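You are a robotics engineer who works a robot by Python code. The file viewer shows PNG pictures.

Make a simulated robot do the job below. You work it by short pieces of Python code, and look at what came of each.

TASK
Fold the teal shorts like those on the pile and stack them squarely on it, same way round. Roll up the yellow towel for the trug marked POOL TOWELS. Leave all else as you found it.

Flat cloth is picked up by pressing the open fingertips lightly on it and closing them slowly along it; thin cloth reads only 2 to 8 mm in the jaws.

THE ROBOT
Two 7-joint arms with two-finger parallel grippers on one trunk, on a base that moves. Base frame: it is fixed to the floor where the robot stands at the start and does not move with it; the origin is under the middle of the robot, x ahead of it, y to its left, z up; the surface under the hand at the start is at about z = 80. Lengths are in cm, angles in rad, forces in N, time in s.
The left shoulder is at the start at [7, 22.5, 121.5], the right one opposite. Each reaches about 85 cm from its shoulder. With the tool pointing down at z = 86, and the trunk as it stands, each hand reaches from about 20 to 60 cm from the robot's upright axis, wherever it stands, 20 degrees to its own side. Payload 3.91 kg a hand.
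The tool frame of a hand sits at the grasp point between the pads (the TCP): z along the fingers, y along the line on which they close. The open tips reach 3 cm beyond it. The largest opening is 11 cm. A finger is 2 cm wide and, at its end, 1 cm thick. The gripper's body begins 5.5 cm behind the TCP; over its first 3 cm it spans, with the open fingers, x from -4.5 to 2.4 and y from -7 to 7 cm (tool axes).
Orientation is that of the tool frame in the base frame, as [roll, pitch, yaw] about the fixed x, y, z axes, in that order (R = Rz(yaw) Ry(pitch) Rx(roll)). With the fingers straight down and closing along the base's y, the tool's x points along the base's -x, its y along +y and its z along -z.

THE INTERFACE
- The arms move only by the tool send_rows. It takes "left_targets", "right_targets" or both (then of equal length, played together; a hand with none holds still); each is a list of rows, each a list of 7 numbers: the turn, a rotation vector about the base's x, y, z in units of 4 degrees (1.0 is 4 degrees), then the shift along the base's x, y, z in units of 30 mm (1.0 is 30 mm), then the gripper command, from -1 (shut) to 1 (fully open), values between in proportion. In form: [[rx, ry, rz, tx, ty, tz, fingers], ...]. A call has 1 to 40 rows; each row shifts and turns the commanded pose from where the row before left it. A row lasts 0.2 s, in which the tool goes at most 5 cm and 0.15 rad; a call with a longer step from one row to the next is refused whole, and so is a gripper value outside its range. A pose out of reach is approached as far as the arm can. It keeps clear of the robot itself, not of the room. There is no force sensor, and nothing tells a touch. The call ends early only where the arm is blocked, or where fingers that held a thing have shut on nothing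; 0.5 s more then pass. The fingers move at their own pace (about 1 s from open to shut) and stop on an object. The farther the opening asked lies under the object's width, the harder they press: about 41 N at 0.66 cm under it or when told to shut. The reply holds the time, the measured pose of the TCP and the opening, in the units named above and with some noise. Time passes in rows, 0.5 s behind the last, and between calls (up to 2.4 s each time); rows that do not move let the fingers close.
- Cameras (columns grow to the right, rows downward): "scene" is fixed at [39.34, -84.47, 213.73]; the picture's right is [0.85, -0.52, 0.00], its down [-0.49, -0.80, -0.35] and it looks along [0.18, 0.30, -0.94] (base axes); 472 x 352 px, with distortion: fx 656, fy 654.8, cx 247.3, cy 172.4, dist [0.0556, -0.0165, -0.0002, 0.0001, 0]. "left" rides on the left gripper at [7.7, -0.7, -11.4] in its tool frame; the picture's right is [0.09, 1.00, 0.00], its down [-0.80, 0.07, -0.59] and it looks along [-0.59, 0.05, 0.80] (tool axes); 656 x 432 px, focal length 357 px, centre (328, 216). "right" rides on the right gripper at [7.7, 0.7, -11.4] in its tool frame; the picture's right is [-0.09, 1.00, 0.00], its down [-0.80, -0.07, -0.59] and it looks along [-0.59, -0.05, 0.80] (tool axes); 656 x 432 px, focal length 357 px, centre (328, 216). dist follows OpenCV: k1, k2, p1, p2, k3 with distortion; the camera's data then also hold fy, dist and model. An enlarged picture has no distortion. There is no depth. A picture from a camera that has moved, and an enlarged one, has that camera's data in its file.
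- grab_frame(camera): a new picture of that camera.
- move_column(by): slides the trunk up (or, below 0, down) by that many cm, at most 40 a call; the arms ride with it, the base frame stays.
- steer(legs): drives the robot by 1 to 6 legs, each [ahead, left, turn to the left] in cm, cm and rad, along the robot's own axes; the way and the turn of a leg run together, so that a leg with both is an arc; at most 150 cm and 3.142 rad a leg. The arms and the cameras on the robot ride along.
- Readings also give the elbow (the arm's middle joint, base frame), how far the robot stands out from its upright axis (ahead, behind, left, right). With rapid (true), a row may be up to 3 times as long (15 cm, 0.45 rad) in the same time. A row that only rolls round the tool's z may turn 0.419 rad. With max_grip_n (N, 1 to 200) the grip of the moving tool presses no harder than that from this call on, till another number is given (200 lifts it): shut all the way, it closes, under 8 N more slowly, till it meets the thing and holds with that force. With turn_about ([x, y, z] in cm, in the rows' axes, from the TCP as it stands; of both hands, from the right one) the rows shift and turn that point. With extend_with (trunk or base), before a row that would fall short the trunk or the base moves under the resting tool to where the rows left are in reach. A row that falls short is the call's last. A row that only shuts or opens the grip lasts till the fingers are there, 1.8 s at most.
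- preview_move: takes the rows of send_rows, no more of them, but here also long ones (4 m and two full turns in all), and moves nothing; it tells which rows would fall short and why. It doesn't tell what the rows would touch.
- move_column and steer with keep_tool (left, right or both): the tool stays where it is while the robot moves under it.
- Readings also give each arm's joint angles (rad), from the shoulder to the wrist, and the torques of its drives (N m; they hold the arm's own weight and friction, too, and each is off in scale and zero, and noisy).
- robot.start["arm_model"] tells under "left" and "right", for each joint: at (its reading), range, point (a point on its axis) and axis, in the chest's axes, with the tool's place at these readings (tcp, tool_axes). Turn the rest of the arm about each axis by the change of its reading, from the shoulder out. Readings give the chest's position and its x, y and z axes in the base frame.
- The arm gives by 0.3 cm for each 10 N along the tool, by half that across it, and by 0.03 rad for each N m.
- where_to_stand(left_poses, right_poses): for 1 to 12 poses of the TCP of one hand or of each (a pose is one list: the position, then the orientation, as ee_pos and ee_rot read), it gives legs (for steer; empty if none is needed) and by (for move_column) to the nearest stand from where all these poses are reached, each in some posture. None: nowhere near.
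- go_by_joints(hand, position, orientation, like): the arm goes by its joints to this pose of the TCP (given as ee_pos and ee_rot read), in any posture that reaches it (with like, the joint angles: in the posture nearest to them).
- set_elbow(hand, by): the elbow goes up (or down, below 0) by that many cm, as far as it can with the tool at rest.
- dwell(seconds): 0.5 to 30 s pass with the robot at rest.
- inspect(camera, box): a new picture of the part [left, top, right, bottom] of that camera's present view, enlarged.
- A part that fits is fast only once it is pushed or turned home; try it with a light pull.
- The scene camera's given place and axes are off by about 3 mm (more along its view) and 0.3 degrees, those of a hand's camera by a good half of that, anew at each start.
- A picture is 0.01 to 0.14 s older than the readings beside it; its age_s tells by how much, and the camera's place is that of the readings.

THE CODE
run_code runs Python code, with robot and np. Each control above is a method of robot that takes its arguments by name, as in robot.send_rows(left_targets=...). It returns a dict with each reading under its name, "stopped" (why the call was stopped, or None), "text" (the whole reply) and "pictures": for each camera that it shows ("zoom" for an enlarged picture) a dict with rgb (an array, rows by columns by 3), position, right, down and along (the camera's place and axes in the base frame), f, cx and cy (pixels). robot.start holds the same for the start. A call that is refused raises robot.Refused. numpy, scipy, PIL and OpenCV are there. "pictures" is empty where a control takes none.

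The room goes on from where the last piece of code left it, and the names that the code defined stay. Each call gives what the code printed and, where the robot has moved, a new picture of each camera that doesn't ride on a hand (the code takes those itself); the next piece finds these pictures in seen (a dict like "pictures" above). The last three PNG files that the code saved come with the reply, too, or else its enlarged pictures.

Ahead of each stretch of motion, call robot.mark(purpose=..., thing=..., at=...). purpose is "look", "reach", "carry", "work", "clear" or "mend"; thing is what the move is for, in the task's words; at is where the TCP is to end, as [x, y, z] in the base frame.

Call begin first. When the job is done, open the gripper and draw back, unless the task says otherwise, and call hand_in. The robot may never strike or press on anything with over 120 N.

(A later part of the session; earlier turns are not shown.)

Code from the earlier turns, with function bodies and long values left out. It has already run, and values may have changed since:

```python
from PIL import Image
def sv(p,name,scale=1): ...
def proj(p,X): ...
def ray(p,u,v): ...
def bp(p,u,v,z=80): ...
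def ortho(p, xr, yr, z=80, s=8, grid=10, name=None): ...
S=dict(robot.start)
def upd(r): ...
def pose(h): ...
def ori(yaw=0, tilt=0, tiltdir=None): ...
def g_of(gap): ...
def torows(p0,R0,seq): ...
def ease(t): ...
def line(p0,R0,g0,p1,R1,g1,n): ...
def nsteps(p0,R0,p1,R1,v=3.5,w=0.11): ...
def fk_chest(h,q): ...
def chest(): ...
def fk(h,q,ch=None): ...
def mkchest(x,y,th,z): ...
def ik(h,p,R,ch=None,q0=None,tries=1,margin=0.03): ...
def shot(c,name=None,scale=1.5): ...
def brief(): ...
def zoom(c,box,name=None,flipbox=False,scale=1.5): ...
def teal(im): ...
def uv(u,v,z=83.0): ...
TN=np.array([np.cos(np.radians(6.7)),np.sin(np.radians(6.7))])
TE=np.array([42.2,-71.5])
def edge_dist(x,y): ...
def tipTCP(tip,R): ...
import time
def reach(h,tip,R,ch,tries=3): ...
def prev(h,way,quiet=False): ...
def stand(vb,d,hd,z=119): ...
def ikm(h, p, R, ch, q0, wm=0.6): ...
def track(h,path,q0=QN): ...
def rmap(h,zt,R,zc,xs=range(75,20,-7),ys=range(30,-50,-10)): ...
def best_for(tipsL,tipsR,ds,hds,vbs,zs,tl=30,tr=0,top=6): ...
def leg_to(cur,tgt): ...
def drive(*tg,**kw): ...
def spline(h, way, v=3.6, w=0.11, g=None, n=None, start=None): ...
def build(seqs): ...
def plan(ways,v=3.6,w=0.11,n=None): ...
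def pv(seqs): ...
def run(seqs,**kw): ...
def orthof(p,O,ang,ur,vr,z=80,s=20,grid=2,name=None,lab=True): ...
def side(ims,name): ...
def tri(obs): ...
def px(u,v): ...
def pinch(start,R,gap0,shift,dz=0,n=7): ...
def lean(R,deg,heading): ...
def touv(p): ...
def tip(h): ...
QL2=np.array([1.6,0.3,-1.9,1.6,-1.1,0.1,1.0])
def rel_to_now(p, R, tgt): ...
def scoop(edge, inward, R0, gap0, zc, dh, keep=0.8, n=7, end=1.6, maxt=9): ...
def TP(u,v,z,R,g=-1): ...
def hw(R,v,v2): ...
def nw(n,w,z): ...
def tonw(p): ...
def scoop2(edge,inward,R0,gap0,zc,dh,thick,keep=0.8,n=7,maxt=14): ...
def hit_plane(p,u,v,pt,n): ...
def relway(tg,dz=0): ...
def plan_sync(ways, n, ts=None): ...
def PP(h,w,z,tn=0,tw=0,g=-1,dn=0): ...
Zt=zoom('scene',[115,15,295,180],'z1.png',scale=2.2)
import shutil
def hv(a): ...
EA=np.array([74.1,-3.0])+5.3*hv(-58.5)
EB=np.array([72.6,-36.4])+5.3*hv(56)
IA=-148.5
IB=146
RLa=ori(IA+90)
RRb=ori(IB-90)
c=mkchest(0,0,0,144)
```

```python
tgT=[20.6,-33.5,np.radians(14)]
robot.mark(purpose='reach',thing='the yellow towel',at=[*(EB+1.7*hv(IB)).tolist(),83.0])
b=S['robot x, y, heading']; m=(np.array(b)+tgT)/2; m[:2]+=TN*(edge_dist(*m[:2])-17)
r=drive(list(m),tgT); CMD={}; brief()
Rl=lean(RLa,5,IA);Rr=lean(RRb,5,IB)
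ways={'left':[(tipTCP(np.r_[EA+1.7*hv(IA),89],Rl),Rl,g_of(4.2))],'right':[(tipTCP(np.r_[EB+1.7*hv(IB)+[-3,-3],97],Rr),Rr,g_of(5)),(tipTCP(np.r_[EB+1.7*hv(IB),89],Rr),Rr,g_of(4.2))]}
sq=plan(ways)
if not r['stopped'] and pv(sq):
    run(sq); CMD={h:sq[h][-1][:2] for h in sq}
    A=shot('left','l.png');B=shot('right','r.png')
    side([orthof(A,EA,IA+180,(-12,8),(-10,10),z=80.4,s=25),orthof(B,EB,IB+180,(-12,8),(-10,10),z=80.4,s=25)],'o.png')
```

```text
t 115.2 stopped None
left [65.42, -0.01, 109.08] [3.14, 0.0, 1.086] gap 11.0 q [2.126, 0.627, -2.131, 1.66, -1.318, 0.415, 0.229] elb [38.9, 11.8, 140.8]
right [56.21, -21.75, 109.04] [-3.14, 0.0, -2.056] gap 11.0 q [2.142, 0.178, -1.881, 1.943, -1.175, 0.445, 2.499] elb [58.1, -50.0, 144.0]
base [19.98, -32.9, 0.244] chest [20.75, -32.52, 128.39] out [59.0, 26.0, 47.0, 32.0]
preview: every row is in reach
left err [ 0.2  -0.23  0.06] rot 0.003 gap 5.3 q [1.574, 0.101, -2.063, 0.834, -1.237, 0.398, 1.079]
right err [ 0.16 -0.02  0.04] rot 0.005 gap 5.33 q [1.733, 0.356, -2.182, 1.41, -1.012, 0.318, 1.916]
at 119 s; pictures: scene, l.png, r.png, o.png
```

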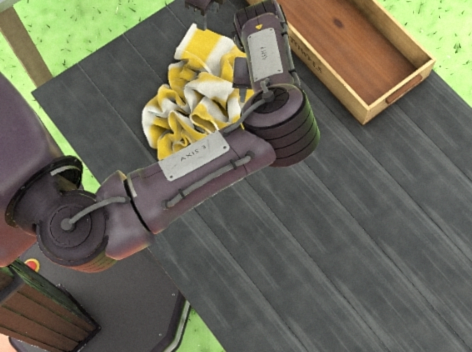

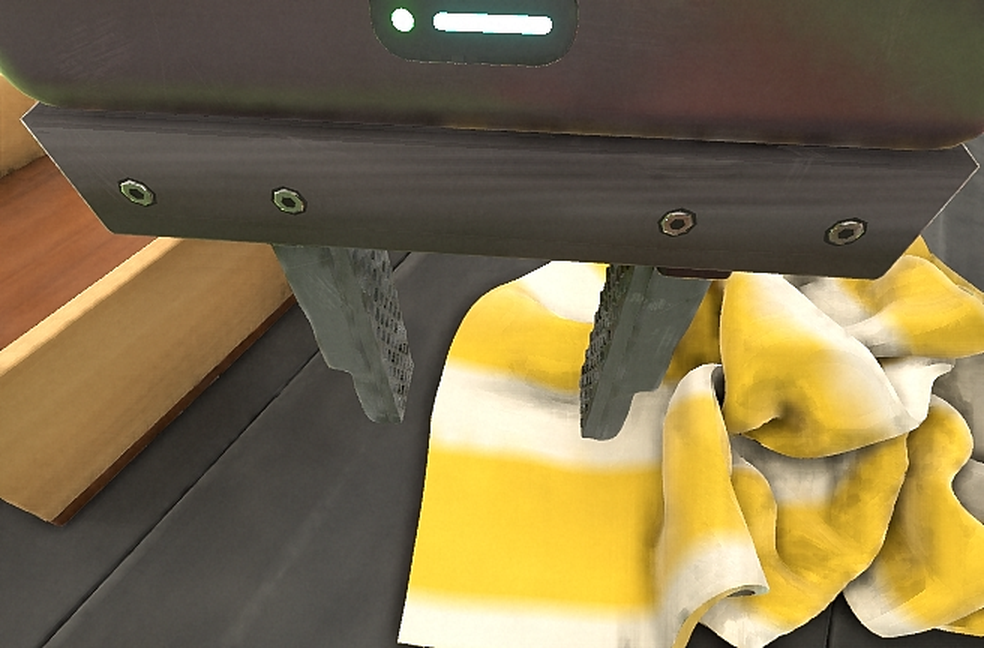

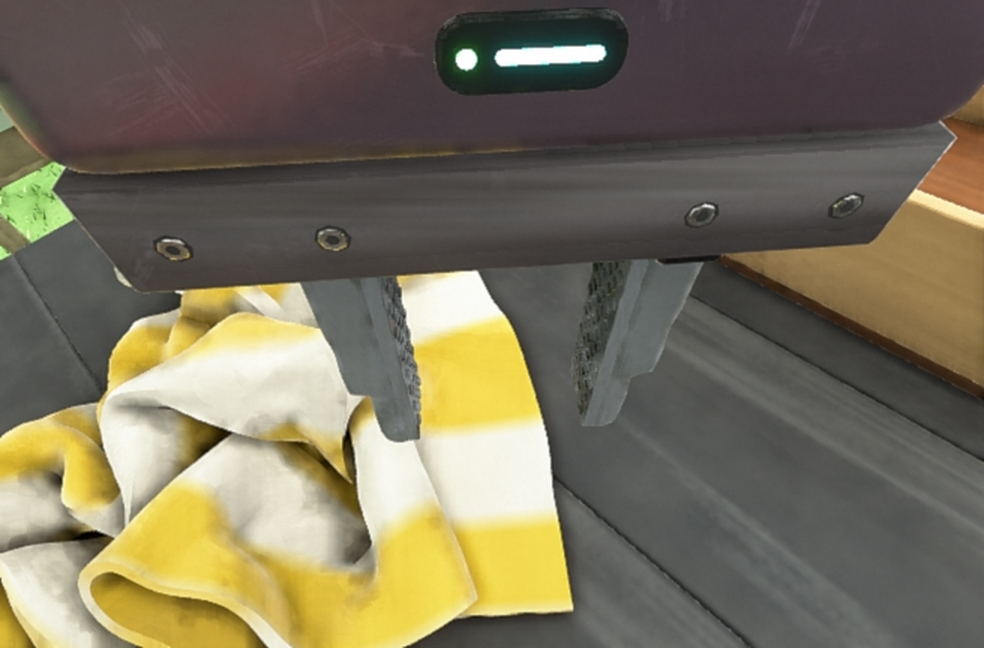

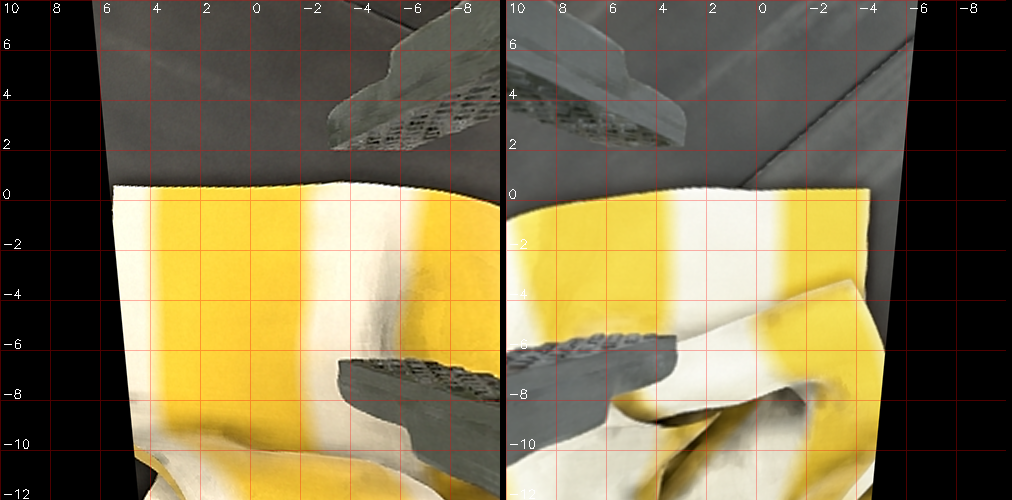

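```python
ea=EA-0.95*hv(IA); eb=EB-0.9*hv(IB)+0.9*hv(56)
dl,sl=scoop2(ea,IA,RLa,4.4,80.0,0.25,0.8,n=6,maxt=7); dr,sr=scoop2(eb,IB,RRb,4.4,80.0,0.25,0.8,n=6,maxt=7)
CMD={}
sq=plan({'left':[(*dl,g_of(4.4))],'right':[(*dr,g_of(4.4))]},n=7)
if pv({'left':sq['left']+sl,'right':sq['right']+sr}):
    robot.mark(purpose='reach',thing='the yellow towel',at=dr[0].tolist())
    run(sq); CMD={h:sq[h][-1][:2] for h in sq}
    print(tip('left'),tip('right'))
    A=shot('left','l.png');B=shot('right','r.png')
```

```text
preview: every row is in reach
left err [-0.   -0.01  0.21] rot 0.005 gap 4.19 q [1.381, 0.0, -2.138, 0.592, -1.098, 0.386, 1.026]
right err [-0.02  0.02  0.2 ] rot 0.006 gap 4.21 q [1.513, 0.258, -2.183, 1.19, -0.942, 0.213, 1.85]
[75.79085674 -8.19198526 80.21464061] [ 74.97474192 -30.50376004  80.20416151]
at 121 s; pictures: scene, l.png, r.png
```

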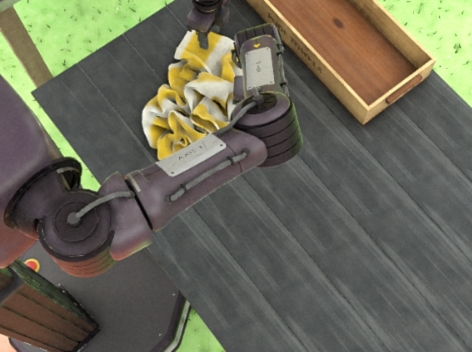

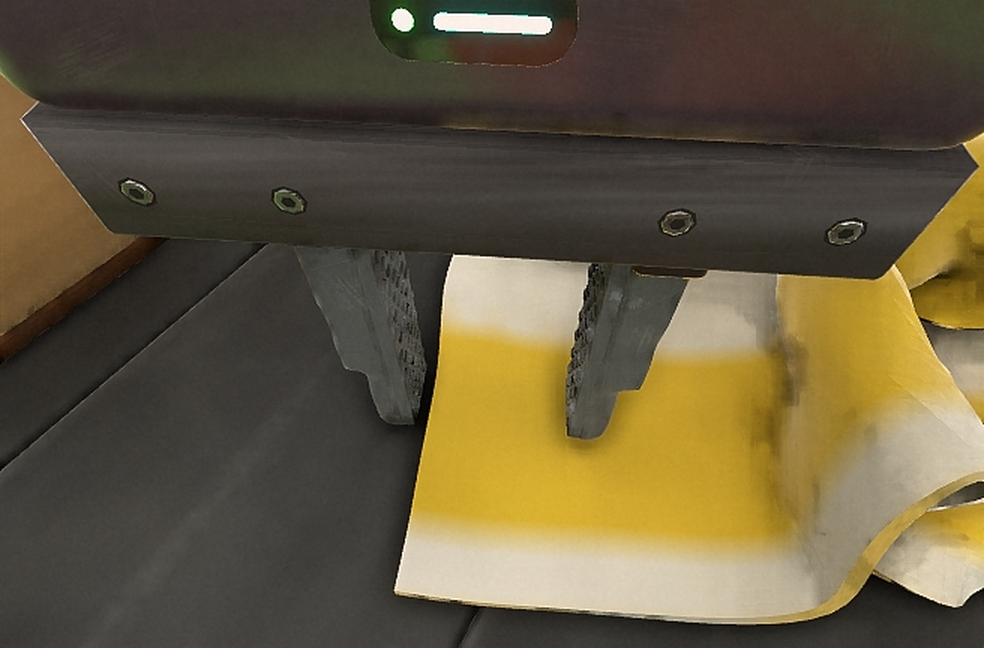

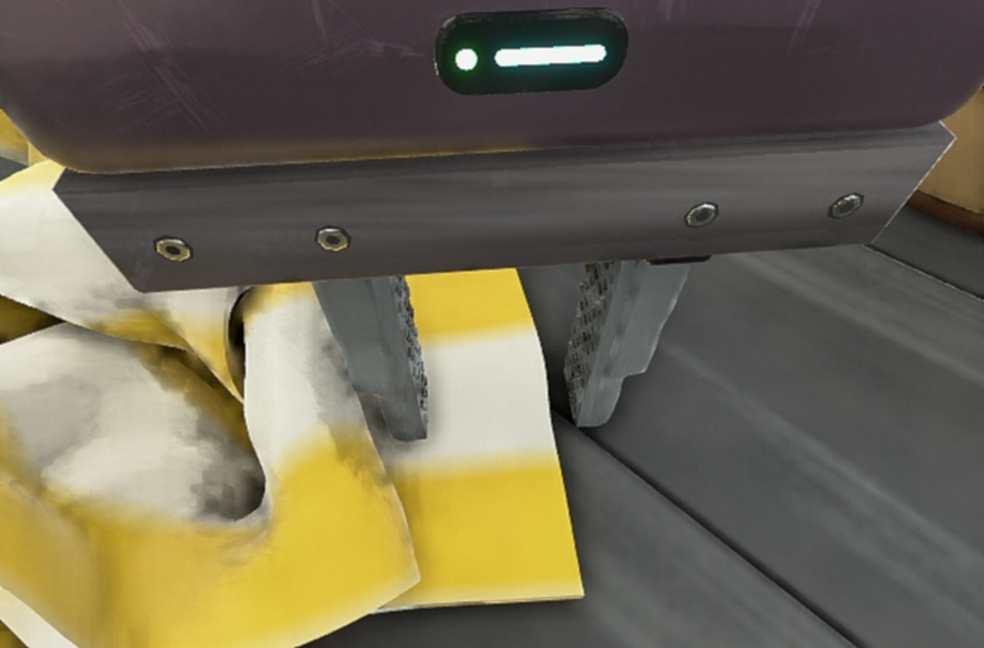

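```python
sq={'left':sl,'right':sr}
robot.mark(purpose='work',thing='the yellow towel',at=sr[-1][0].tolist())
run(sq,max_grip_n=24); CMD={h:sq[h][-1][:2] for h in sq}
A=shot('left','l.png');B=shot('right','r.png');brief()
```

```text
left err [0.24 0.02 0.28] rot 0.005 gap 0.49 q [1.393, -0.035, -2.218, 0.567, -1.101, 0.515, 1.052]
right err [ 0.16 -0.02  0.26] rot 0.013 gap 0.47 q [1.504, 0.279, -2.157, 1.201, -0.935, 0.251, 1.838]
t 123.7 stopped None
left [75.13, -8.71, 83.26] [-3.021, -0.003, 2.124] gap 0.49 q [1.393, -0.035, -2.218, 0.567, -1.101, 0.515, 1.052] elb [50.5, -4.7, 121.8]
right [74.26, -29.95, 83.24] [3.026, 0.01, -2.168] gap 0.47 q [1.504, 0.279, -2.157, 1.201, -0.935, 0.251, 1.838] elb [62.5, -52.3, 125.2]
base [19.97, -32.89, 0.244] chest [20.84, -32.77, 128.25] out [67.0, 26.0, 29.0, 37.0]
at 124 s; pictures: scene, l.png, r.png
```

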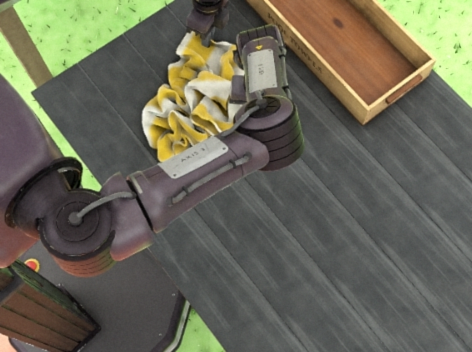

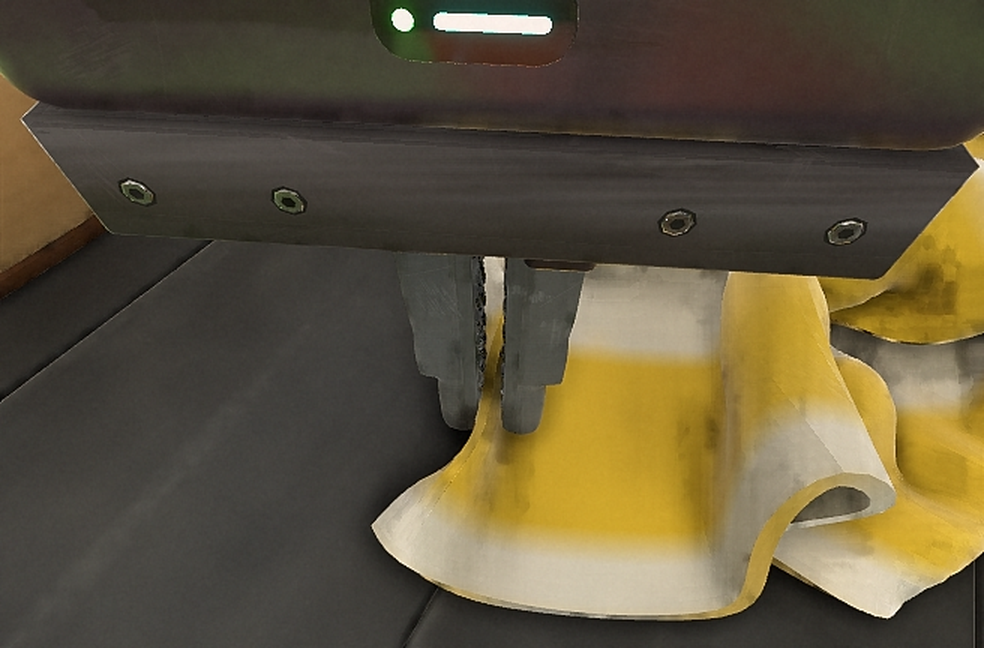

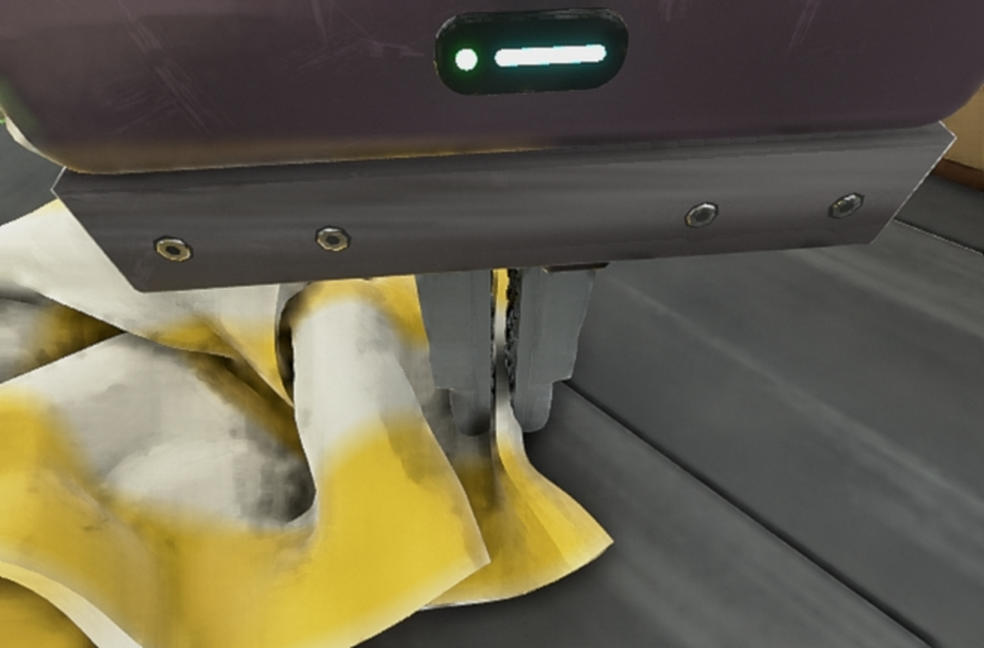

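```python
def RB(h,x,half,z,t,g=-1,yc=0):
    # pose in the robot's own frame: tip x ahead, half to its own side, lean t (deg) with the fingertips pointing ahead
    b=S['robot x, y, heading']; hd=np.degrees(b[2]); sg=1 if h=='left' else -1
    R=lean(ori(hd-90*sg),t,hd); p=np.array(b[:2])+x*hv(hd)+(yc+sg*half)*hv(hd+90)
    return (tipTCP(np.r_[p,z],R),R,g)
ways={h:[RB(h,54,12.2,97,0,yc=4),RB(h,54,12.8,118,18,yc=0)] for h in('left','right')}
sq=plan_sync(ways,16)
if pv(sq):
    robot.mark(purpose='work',thing='the yellow towel',at=sq['right'][-1][0].tolist())
    run(sq); CMD={h:sq[h][-1][:2] for h in sq}
    A=shot('left','l.png');B=shot('right','r.png')
```

```text
preview: every row is in reach
left err [-0.19  0.01  0.05] rot 0.003 gap 0.44 q [2.386, 0.513, -2.046, 1.785, -1.269, 0.375, 1.222]
right err [-0.13 -0.04 -0.06] rot 0.004 gap 0.44 q [2.429, 0.506, -2.105, 1.805, -1.215, 0.398, 1.25]
at 129 s; pictures: scene, l.png, r.png
```

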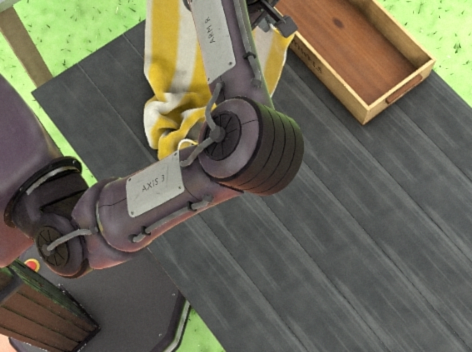

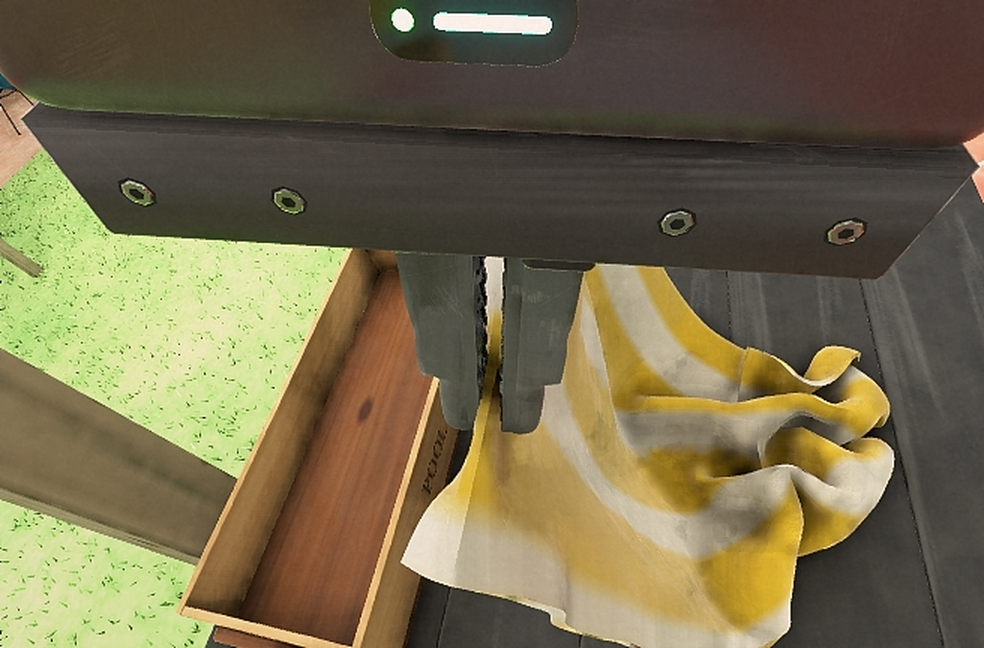

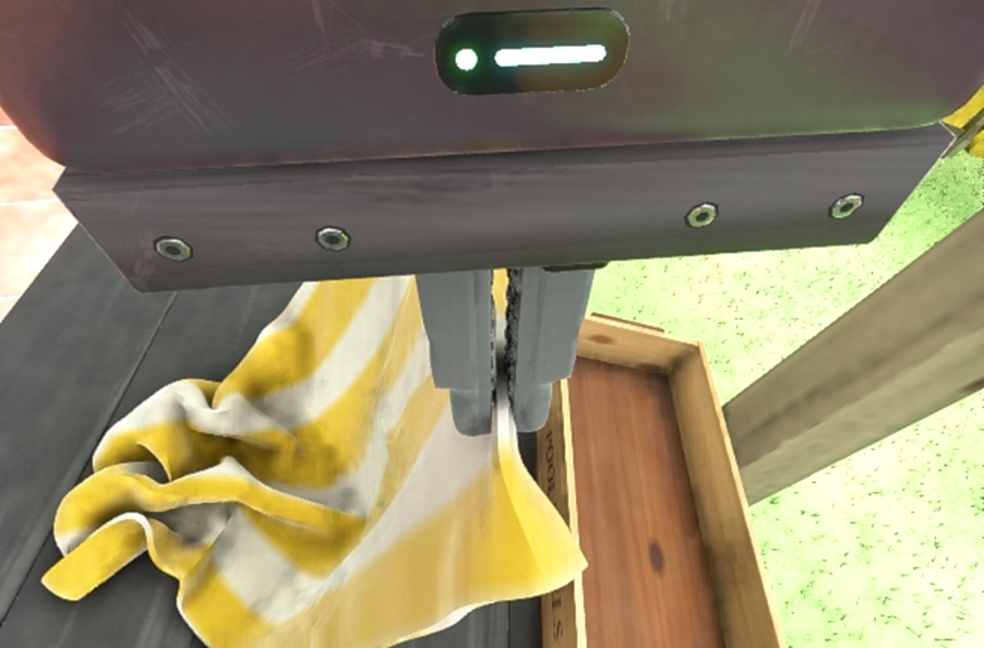

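```python
robot.mark(purpose='work',thing='the yellow towel',at=[*RB('right',56,12.9,160,60)[0].tolist()])
r=upd(robot.move_column(by=15)); CMD={}; print(r['stopped'],S['chest position'])
ways={h:[RB(h,54,12.9,147,40),RB(h,55,12.9,160,62)] for h in('left','right')}
sq=plan_sync(ways,13)
if pv(sq):
    run(sq); CMD={h:sq[h][-1][:2] for h in sq}
A=shot('left','l.png');B=shot('right','r.png');brief()
```

```text
None [20.92, -32.71, 143.33]
preview: every row is in reach
left err [-0.14  0.01  0.06] rot 0.004 gap 0.44 q [2.82, 0.604, -1.922, 1.871, -1.283, 0.052, 1.25]
right err [-0.12 -0.08  0.2 ] rot 0.002 gap 0.44 q [2.864, 0.593, -1.972, 1.874, -1.253, 0.082, 1.26]
t 134.7 stopped None
left [67.51, -7.71, 161.47] [2.056, -0.002, 1.815] gap 0.44 q [2.82, 0.604, -1.922, 1.871, -1.283, 0.052, 1.25] elb [26.3, 7.8, 167.7]
right [73.77, -32.84, 161.61] [-2.061, 0.0, -1.325] gap 0.44 q [2.864, 0.593, -1.972, 1.874, -1.253, 0.082, 1.26] elb [43.9, -65.8, 168.1]
base [19.97, -32.89, 0.244] chest [20.7, -32.76, 143.42] out [55.0, 26.0, 45.0, 45.0]
at 135 s; pictures: scene, l.png, r.png
```

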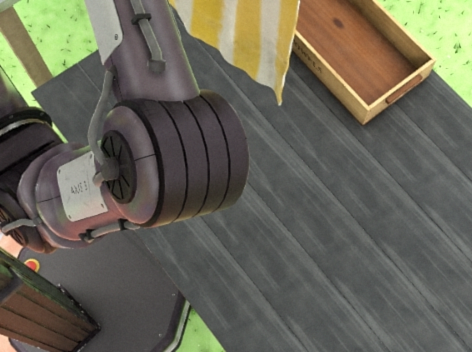

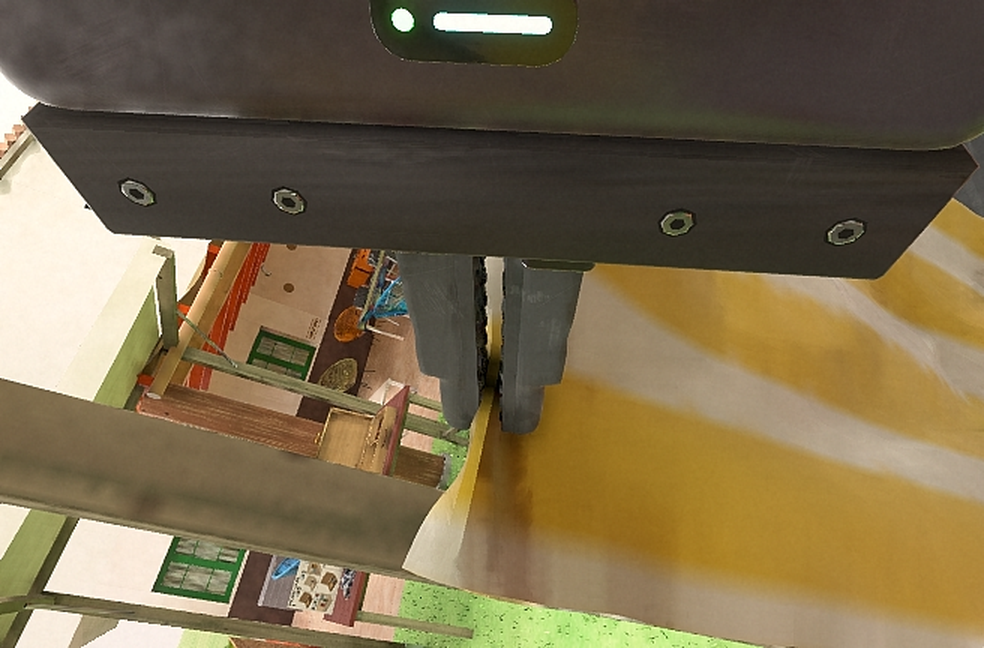

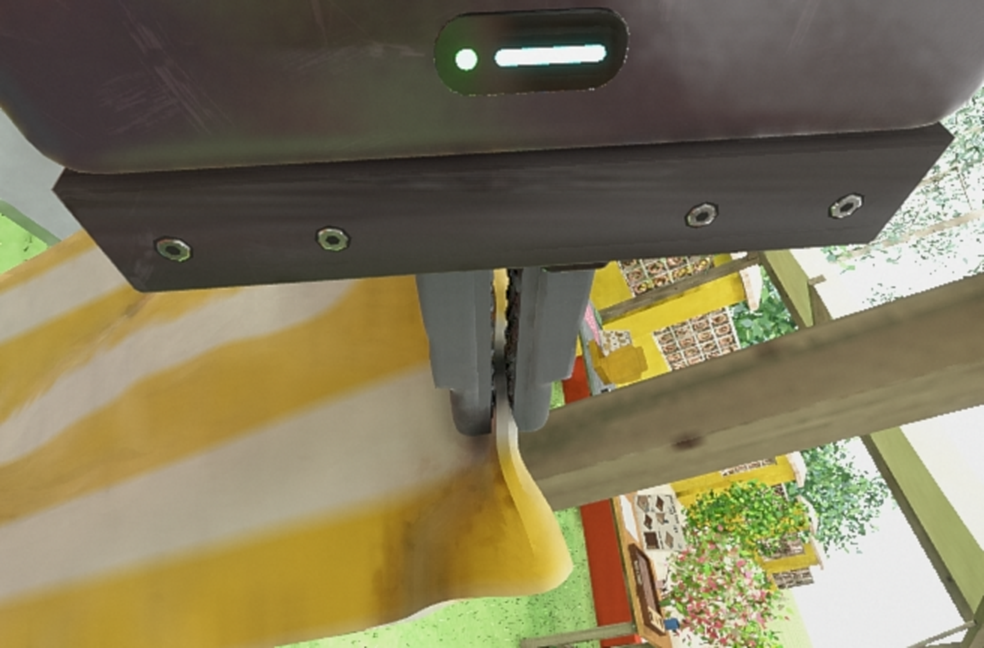

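```python
Zs=zoom('scene',[160,0,330,125],'z1.png',scale=2)
SC=shot('scene')
tr_=tip('right');hd=np.degrees(S['robot x, y, heading'][2])
m=(SC['rgb'][...,0].astype(int)-SC['rgb'][...,2]>70)&(SC['rgb'][...,1]>120); m[:,:240]=0;m[:,292:]=0;m[125:]=0
vv,uu=np.nonzero(m);i=vv.argmax();print(uu[i],vv[i])
for z in(82,86,90,94,98): X=bp(SC,uu[i],vv[i],z); print(z,((X-tr_)[:2]@hv(hd)).round(1),((X-tr_)[:2]@hv(hd+90)).round(1))
```

```text
279 99
82 4.0 0.1
86 2.4 -1.2
90 0.8 -2.5
94 -0.7 -3.7
98 -2.3 -5.0
at 138 s; pictures: z1.png
```

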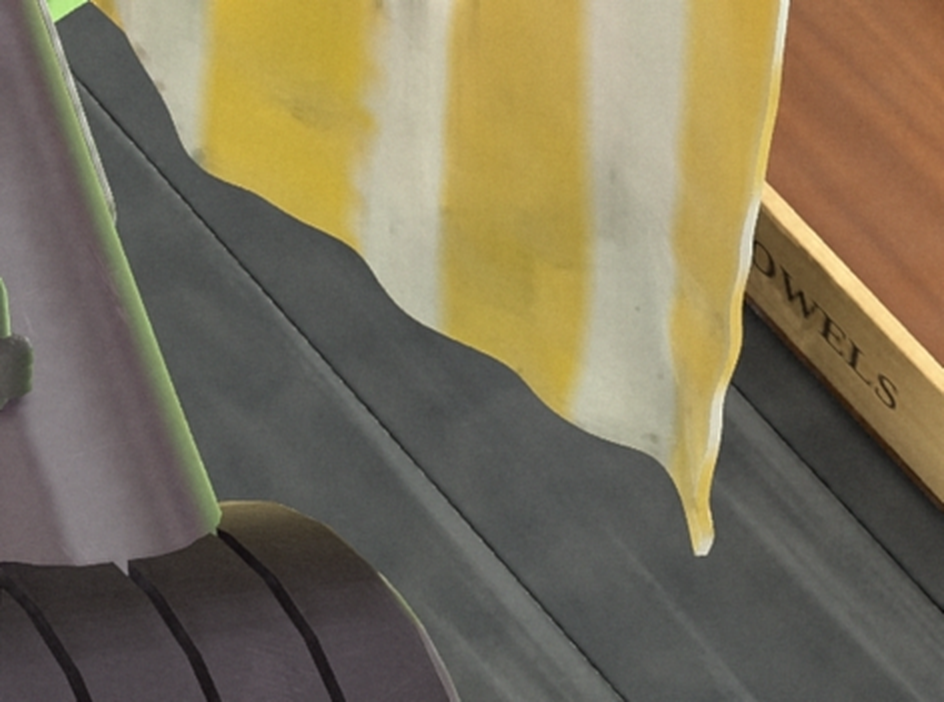

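```python
TL=np.array([-TN[1],TN[0]]); TA=6.7; TC=12.0
def st(s,t,z): return np.r_[TE+s*TN+(TC+t)*TL,z]
def tost(p): d=np.array(p[:2])-TE; return np.round([d@TN,d@TL-TC],2)
tg=[*st(-54,0,0)[:2],np.radians(TA)]; print(tg)
robot.mark(purpose='work',thing='the yellow towel',at=st(1,-12.9,161).tolist())
r=drive(tg); CMD={}; brief(); print(tost(tip('left')),tost(tip('right')))
ways={h:[RB(h,49.5,12.9,152,45),RB(h,47,12.9,136,20),RB(h,47,12.9,118,8)] for h in('left','right')}
sq=plan_sync(ways,18)
pv(sq)
A=shot('left','l.png');B=shot('right','r.png')
```

```text
[np.float64(-12.831263920270247), np.float64(-65.88217200890216), np.float64(0.11693705988362008)]
t 141.7 stopped None
left [37.2, -47.16, 161.52] [2.056, 0.0, 1.689] gap 0.44 q [2.819, 0.604, -1.922, 1.873, -1.283, 0.051, 1.251] elb [-1.51, -26.4, 167.7]
right [40.2, -72.88, 161.65] [-2.06, 0.0, -1.45] gap 0.44 q [2.864, 0.593, -1.972, 1.874, -1.251, 0.082, 1.258] elb [6.7, -101.7, 168.1]
base [-12.54, -65.84, 0.123] chest [-12.41, -66.08, 143.43] out [55.0, 26.0, 45.0, 45.0]
[ 0.53 12.76] [  0.5  -13.13]
preview: every row is in reach
at 142 s; pictures: scene, l.png, r.png
```

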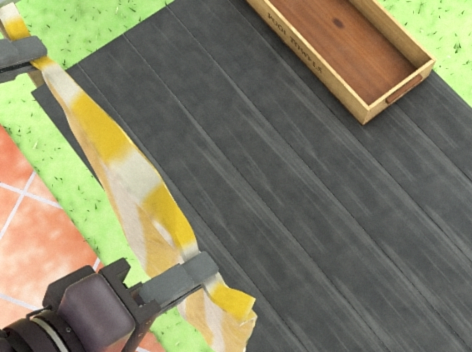

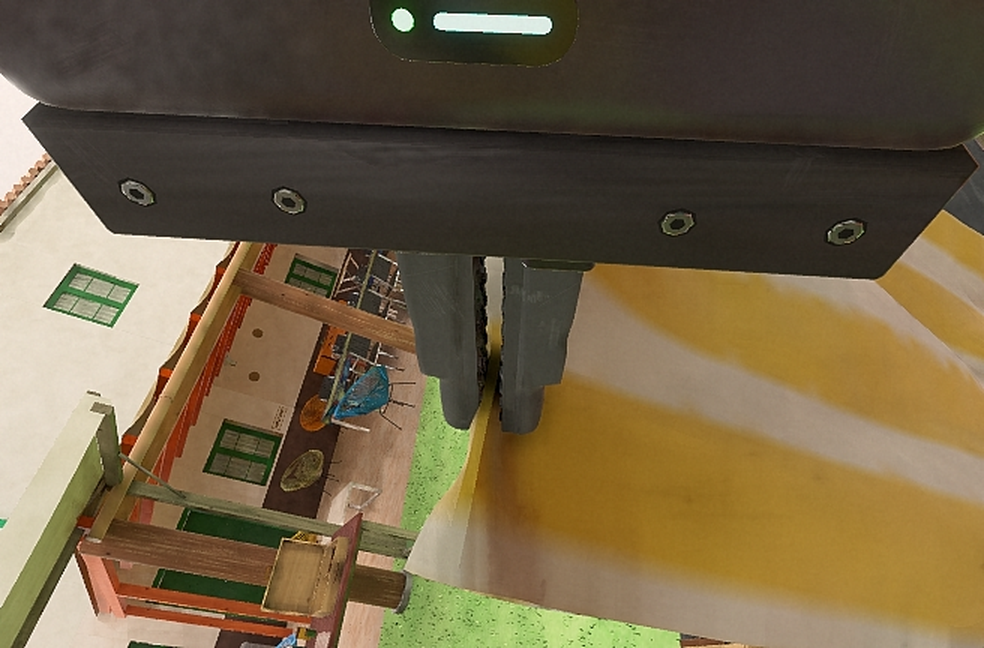

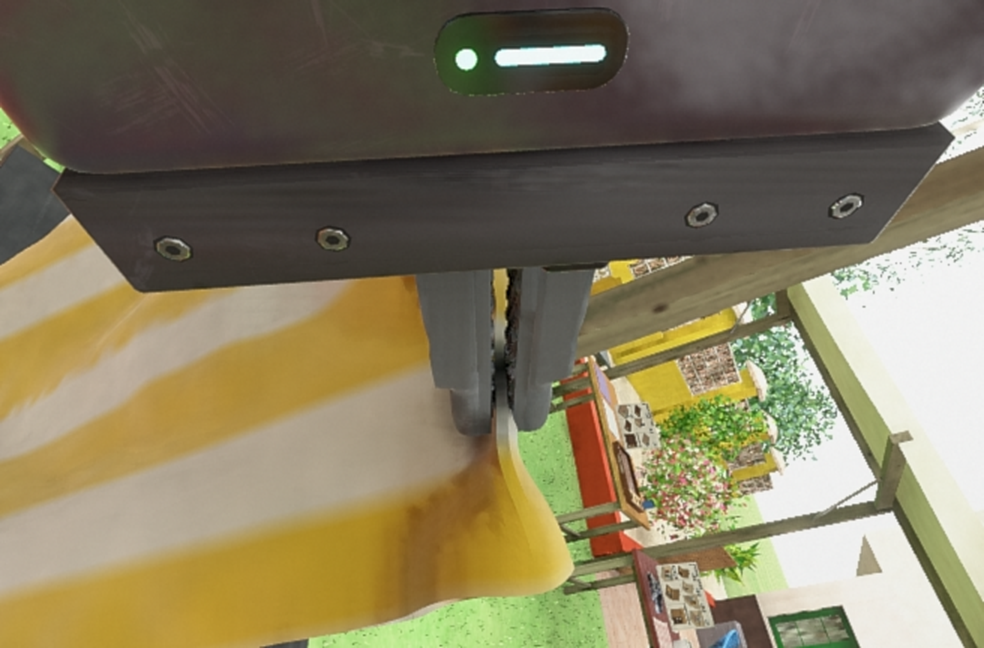

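```python
ways={h:[RB(h,49,13.0,154,47),RB(h,46.5,13.1,140,24),RB(h,47,13.2,116,8)] for h in('left','right')}
sq=plan_sync(ways,20)
if pv(sq):
    robot.mark(purpose='work',thing='the yellow towel',at=(sq['right'][-1][0]-[0,0,17]).tolist())
    run(sq)
    r=upd(robot.move_column(by=-17)); CMD={}; brief()
A=shot('left','l.png');B=shot('right','r.png')
```

```text
preview: every row is in reach
left err [ 0.22  0.12 -0.14] rot 0.007 gap 0.47 q [2.138, 0.546, -2.203, 1.981, -1.07, 0.171, 1.367]
right err [ 0.25  0.12 -0.11] rot 0.003 gap 0.44 q [2.145, 0.522, -2.21, 1.972, -1.051, 0.187, 1.377]
t 152.2 stopped None
left [32.22, -46.87, 101.96] [3.0, 0.002, 1.695] gap 0.47 q [2.147, 0.546, -2.213, 1.977, -1.056, 0.183, 1.363] elb [12.6, -26.0, 139.9]
right [35.42, -73.07, 102.0] [-3.0, 0.002, -1.447] gap 0.44 q [2.157, 0.515, -2.222, 1.972, -1.038, 0.194, 1.382] elb [21.5, -98.0, 140.4]
base [-12.53, -65.84, 0.123] chest [-12.14, -65.93, 126.47] out [52.0, 26.0, 44.0, 44.0]
at 153 s; pictures: scene, l.png, r.png
```

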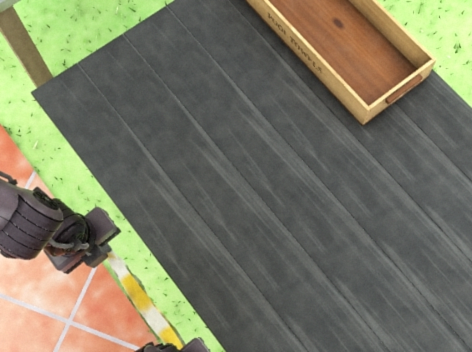

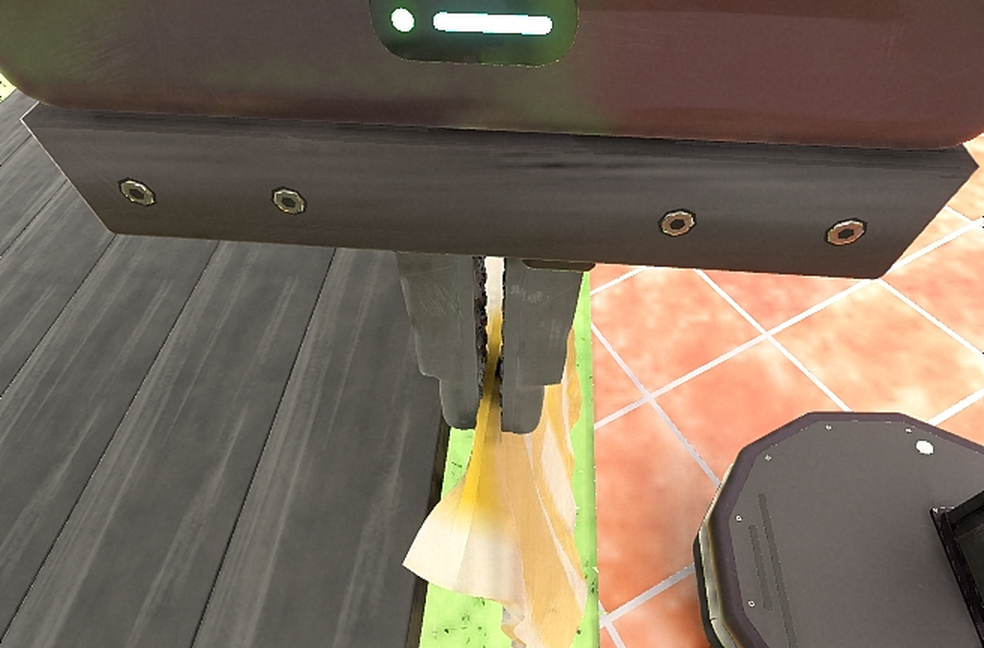

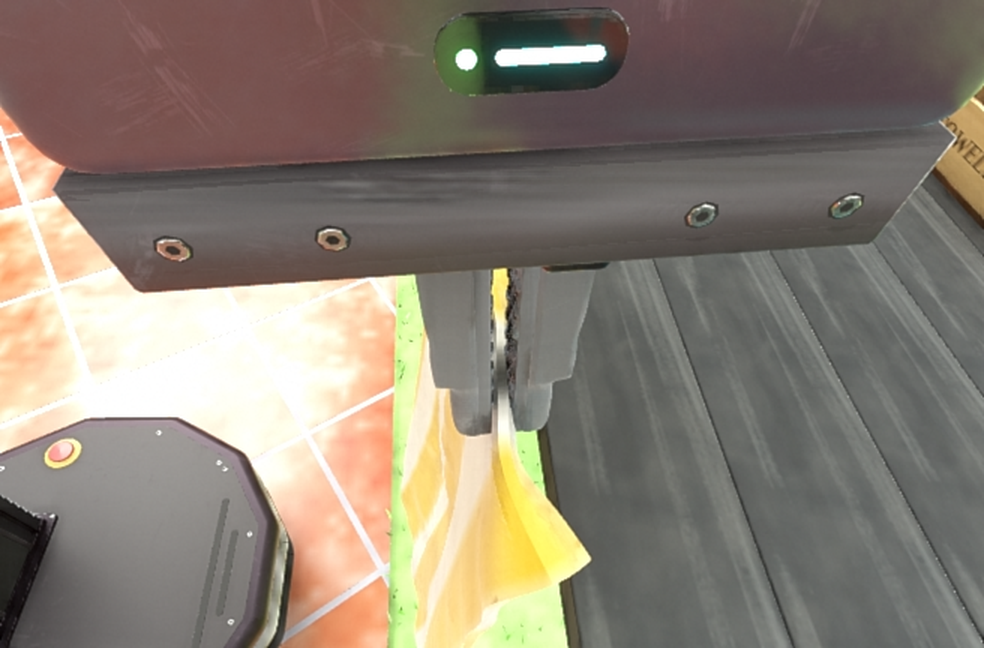

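```python
for zc in(126,120,132):
    c=mkchest(0,0,0,zc); print('chest',zc,'  tilts -40..80')
    for x in(30,35,40,45,50,55,60):
        q0=np.array([1.45,0.45,-2.1,1.8,-1.0,-0.3,1.35]); row={}
        for seq in([0,-15,-30,-40],[0,20,40,60,70,80]):
            q=q0
            for t in seq:
                R=lean(ori(-90),t,0); zt=82+max(0,t-40)*0.1
                e,q,m=ikm('left',tipTCP([x,13,zt],R),R,c,q); row[t]='%5.2f'%m if e<0.2 else '    -'
        print(x,*[row[t] for t in sorted(row)])
```

```text
chest 126   tilts -40..80
30  0.29  0.34  0.38  0.35  0.21  0.22  0.00     -     -
35  0.23  0.32  0.38  0.40  0.31  0.24  0.17  0.00     -
40  0.10  0.28  0.37  0.40  0.40  0.24  0.20  0.10     -
45     -  0.18  0.35  0.40  0.40  0.27  0.03  0.14  0.06
50     -     -  0.31  0.38  0.43  0.32  0.10  0.10  0.21
55     -     -  0.23  0.37  0.45  0.32  0.10  0.22  0.16
60     -     -     -  0.28  0.56  0.41  0.27  0.17  0.24
chest 120   tilts -40..80
30  0.28  0.34  0.37  0.22  0.05     -     -     -     -
35  0.22  0.31  0.36  0.37  0.17  0.09     -     -     -
40  0.11  0.26  0.35  0.38  0.31  0.22  0.23  0.11     -
45     -  0.17  0.33  0.38  0.40  0.33  0.23  0.27  0.05
50     -     -  0.29  0.30  0.45  0.40  0.03  0.10  0.17
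55     -     -  0.23  0.30  0.46  0.37  0.21  0.24  0.15
60     -     -     -  0.24  0.48  0.42  0.31  0.23  0.27
chest 132   tilts -40..80
30  0.30  0.36  0.40  0.40  0.31  0.09  0.05     -     -
35  0.23  0.33  0.40  0.40  0.30  0.00  0.14  0.00     -
40  0.00  0.29  0.40  0.42  0.35  0.12  0.03  0.11  0.00
45     -  0.14  0.38  0.43  0.40  0.22     -  0.00  0.06
50     -     -  0.33  0.44  0.42  0.28  0.18  0.15  0.19
55     -     -  0.00  0.41  0.47  0.36  0.15  0.25  0.15
60     -     -     -  0.37  0.61  0.42  0.30  0.27  0.33
at 153 s; pictures: none, as the robot has not moved
```

```python
import os
print(os.cpu_count())
src='''
import numpy as np, cv2
from scipy.spatial import cKDTree
class Sim:
    def __init__(s,X,h=0.5,th=0.33,Lg=1.4,kres=0.2,mu=0.6,mut=0.5,muf=0.9,T=0):
        s.x=np.array(X,float);s.v=np.zeros_like(s.x);s.N=len(X);s.h=h;s.th=th
        s.m=h/400.;s.dt=6e-4;s.ks=900.;s.kc=450.;s.kb=Lg**3/h;s.M0=Lg**3*kres;s.Mf=np.zeros(s.N-2)
        s.mu,s.mut,s.muf,s.T=mu,mut,muf,T
        s.ta=s.ang();s.ts=np.zeros((s.N,s.N));s.tt=np.zeros(s.N);s.tf=np.zeros((2,s.N));s.k=0
        s.g=np.array([0,30.,0,6.]);s.Fg=0;s.Fmax=150
    def ang(s):
        e=np.diff(s.x,axis=0);return np.arctan2(e[:-1,0]*e[1:,1]-e[:-1,1]*e[1:,0],(e[:-1]*e[1:]).sum(1))
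    def frame(s,g):
        t=np.radians(g[2]);return np.array([np.sin(t),-np.cos(t)]),np.array([np.cos(t),np.sin(t)])
    def step(s,gn):
        x,v,dt,N=s.x,s.v,s.dt,s.N;F=np.zeros_like(x);F[:,1]-=s.h;F-=s.m*6*v
        e=x[1:]-x[:-1];L=np.hypot(e[:,0],e[:,1]);u=e/L[:,None];n=np.c_[-u[:,1],u[:,0]]
        f=(s.ks*(L-s.h)+0.15*((v[1:]-v[:-1])*u).sum(1))[:,None]*u;F[:-1]+=f;F[1:]-=f
        a=np.arctan2(u[:-1,0]*u[1:,1]-u[:-1,1]*u[1:,0],(u[:-1]*u[1:]).sum(1));da=a-s.ta;s.ta=a
        s.Mf=np.clip(s.Mf+1.5*s.kb*da,-s.M0,s.M0);M=s.kb*a+s.Mf+0.004*da/dt
        q=np.zeros(N-1);q[:-1]+=M;q[1:]-=M;f=(q/L)[:,None]*n;F[1:]+=f;F[:-1]-=f
        F[0,0]-=s.T
        p=s.th/2-x[:,1];fn=np.maximum(0,s.kc*p-0.1*v[:,1])*(p>0)
        s.tt=np.clip(s.tt-200*v[:,0]*dt,-s.mut*fn,s.mut*fn);F[:,1]+=fn;F[:,0]+=s.tt
        if s.k%12==0:
            mid=(x[1:]+x[:-1])/2;D=((x[:,None,:]-mid[None])**2).sum(-1)
            I,J=np.nonzero(D<0.75**2);ok=(J>I+1)|(J<I-2);s.I,s.J=I[ok],J[ok]
        s.k+=1;I,J=s.I,s.J
        if len(I):
            r=x[I]-x[J];t0=(r*u[J]).sum(1)/L[J];t=np.clip(t0,0,1);d=r-e[J]*t[:,None];dd=np.hypot(d[:,0],d[:,1])+1e-9;nn=d/dd[:,None]
            w=np.clip(0.5+np.minimum(t0,1-t0)*2,0,1)
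            vr=v[I]-v[J]*(1-t)[:,None]-v[J+1]*t[:,None];tg=np.c_[-nn[:,1],nn[:,0]]
            fn=np.maximum(0,0.5*s.kc*(s.th-dd)-0.04*(vr*nn).sum(1))*(dd<s.th)*w
            ft=np.clip(s.ts[I,J]-60*w*(vr*tg).sum(1)*dt,-s.mu*fn,s.mu*fn);s.ts[I,J]=ft
            f=fn[:,None]*nn+ft[:,None]*tg
            for c in(0,1): F[:,c]+=np.bincount(I,f[:,c],N)-np.bincount(J,f[:,c]*(1-t),N)-np.bincount(J+1,f[:,c]*t,N)
        g0=s.g;gn=np.array(gn,float)
        if gn[3]<g0[3]:
            gn[3]=max(gn[3],g0[3]-dt*25*np.clip(1-s.Fg/s.Fmax,-0.3,1))
        else: gn[3]=min(gn[3],g0[3]+dt*25)
        z,y=s.frame(gn);om=np.radians(gn[2]-g0[2])/dt;r=x-gn[:2];aa=-(r@z);Fs=[]
        for k,sg in enumerate((-1,1)):
            bb=sg*(r@y)-gn[3]/2;wd=1+0.7*np.clip((aa-1.5)/1.0,0,1)
            cb=np.clip(bb,0.25,wd-0.25);ca=np.maximum(aa,0.25);db=bb-cb;dA=aa-ca;ins=(db==0)&(dA==0);db=np.where(ins,np.where(bb<wd/2,-1e-6,1e-6),db)
            dd=np.hypot(db,dA)+1e-12;p=0.25+s.th/2-dd;nn=(sg*db[:,None]*y-dA[:,None]*z)/dd[:,None]
            vf=(gn[:2]-g0[:2])/dt+om*np.c_[-r[:,1],r[:,0]]+sg*y*(gn[3]-g0[3])/2/dt;vr=v-vf;tg=np.c_[-nn[:,1],nn[:,0]]
            fn=np.maximum(0,s.kc*p-0.05*(vr*nn).sum(1))*(p>0)
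            s.tf[k]=np.clip(s.tf[k]-200*(vr*tg).sum(1)*dt,-s.muf*fn,s.muf*fn);f=fn[:,None]*nn+s.tf[k][:,None]*tg;F+=f;Fs.append(-sg*(f@y).sum())
        s.Fg=0.9*s.Fg+0.1*(Fs[0]+Fs[1])/2;s.g=gn
        s.v=v+F/s.m*dt;s.x=x+s.v*dt
    def go(s,x=None,z=None,t=None,gap=None,T=0.4):
        g0=s.g.copy();g1=np.array([g0[i] if w is None else w for i,w in enumerate((x,z,t,gap))],float);n=int(T/s.dt)
        for i in range(1,n+1):
            a=i/n;a=0.5*a+0.5*a*a*(3-2*a);g=g0+(g1-g0)*a
            if gap is None: g[3]=s.gc
            s.step(g)
        if gap is not None: s.gc=gap
    gc=6.
    def turns(s): return s.ang().sum()/2/np.pi
    def draw(s,cx=None,W=16,H=11,k=14,txt=''):
        if cx is None: cx=s.x[:,0].max()-4
        im=np.full((H*k,W*k,3),255,np.uint8);P=lambda X:np.int32(np.c_[(X[:,0]-cx+W/2)*k,(H-1-X[:,1])*k]*16)
        cv2.line(im,(0,(H-1)*k),(W*k,(H-1)*k),(0,0,0),1);z,y=s.frame(s.g)
        for sg in(-1,1):
            pts=np.array([s.g[:2]-a*z+sg*(s.g[3]/2+b)*y for a,b in((0,0),(0,1),(1.5,1),(2.5,1.7),(8.5,1.7),(8.5,0))]);cv2.fillPoly(im,[P(pts)],(150,150,150),cv2.LINE_AA,4)
        cv2.polylines(im,[P(s.x)],False,(220,150,0),2,cv2.LINE_AA,4);cv2.circle(im,tuple(int(c) for c in P(s.x[-1:])[0]),40,(255,0,0),-1,cv2.LINE_AA,4)
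        cv2.putText(im,txt,(2,12),0,0.4,(0,0,0),1);cv2.rectangle(im,(0,0),(W*k-1,H*k-1),(200,200,200),1);return im
def sheet(ims,n=6):
    ims=list(ims)
    while len(ims)%n: ims.append(np.full_like(ims[0],255))
    return np.vstack([np.hstack(ims[i:i+n]) for i in range(0,len(ims),n)])
'''
open('sim2d.py','w').write(src)
import importlib,sys,copy
sys.path.insert(0,os.getcwd())
import sim2d; importlib.reload(sim2d)
def flat(L=40,**kw):
    n=int(L/0.5)+1; return sim2d.Sim(np.c_[np.linspace(-L,0,n),np.full(n,0.165)],**kw)
t=time.time()
s=flat(); ims=[]
s.g=np.array([-1.7,3,-3,4.4]);s.gc=4.4
s.go(z=0.16,T=0.2); ims.append(s.draw(-4))
s.go(x=-3.2,z=0.25,t=-7,gap=0.4,T=0.6);s.go(T=0.1); ims.append(s.draw(-4,txt='%.2f'%s.g[3]))
s.go(x=-1,z=4,t=0,T=0.4); ims.append(s.draw(-4)); s0=copy.deepcopy(s)
s.go(x=-5,z=3.5,t=50,T=0.4); ims.append(s.draw(-4))
s.go(x=-7,z=1.5,t=55,T=0.4); ims.append(s.draw(-4))
s.go(gap=2,x=-7.3,z=2,T=0.2);s.go(x=-11,z=5,T=0.3);s.go(T=0.3); ims.append(s.draw(-6))
Image.fromarray(sim2d.sheet(ims)).save('s.png'); print(time.time()-t)
```

```text
2
1.0818455219268799
at 153 s; pictures: s.png
```

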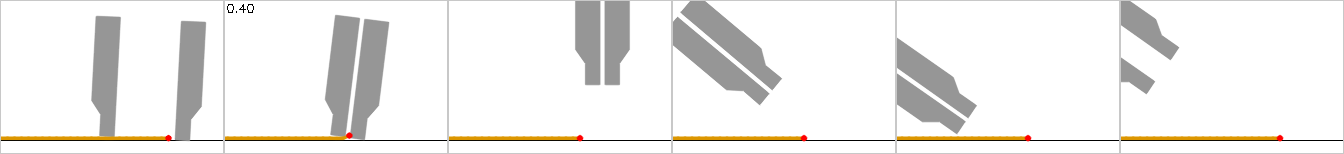

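```python
def start(L=45,**kw):
    pts=[(-L,0.165),(-1.0,0.165),(-0.17,1.0),(-0.17,3.6),(0.17,3.6),(0.17,2.0)]
    pts=np.array(pts);d=np.r_[0,np.cumsum(np.linalg.norm(np.diff(pts,axis=0),axis=1))]
    ap=d[3]+0.0; ss=np.r_[np.arange(ap,0,-0.5)[::-1]]
    X=np.c_[np.interp(ss,d,pts[:,0]),np.interp(ss,d,pts[:,1])]
    X=np.vstack([X,[[0.17,3.25],[0.17,2.75],[0.17,2.25]]])
    s=sim2d.Sim(X,**kw); s.g=np.array([0,1.9,0,0.62]);s.gc=0.45;s.go(T=0.15); return s
def tuck(s,back,ims=None,tilt=55,zr=1.3):
    s.go(x=-back*0.45,z=3.5,t=tilt*0.6,T=0.35)
    if ims is not None: ims.append(s.draw(-5))
    s.go(x=-back,z=zr,t=tilt,T=0.35)
    if ims is not None: ims.append(s.draw(-5))
    s.go(gap=1.8,z=zr+0.35,x=-back+0.4,T=0.15);s.go(x=-back-3,z=zr+2.4,T=0.25);s.go(z=8,T=0.2);s.go(T=0.3)
    if ims is not None: ims.append(s.draw(-5,txt='back %g turns %.2f'%(back,s.turns())))
ims=[];t=time.time()
for kw in(dict(Lg=1.4,kres=0.2),dict(Lg=1.8,kres=0.15)):
    s0=start(**kw)
    for back in(4,6,8,10):
        s=copy.deepcopy(s0);tuck(s,back,ims)
Image.fromarray(sim2d.sheet(ims)).save('s.png'); print(time.time()-t)
```

```text
6.08487343788147
at 153 s; pictures: s.png
```

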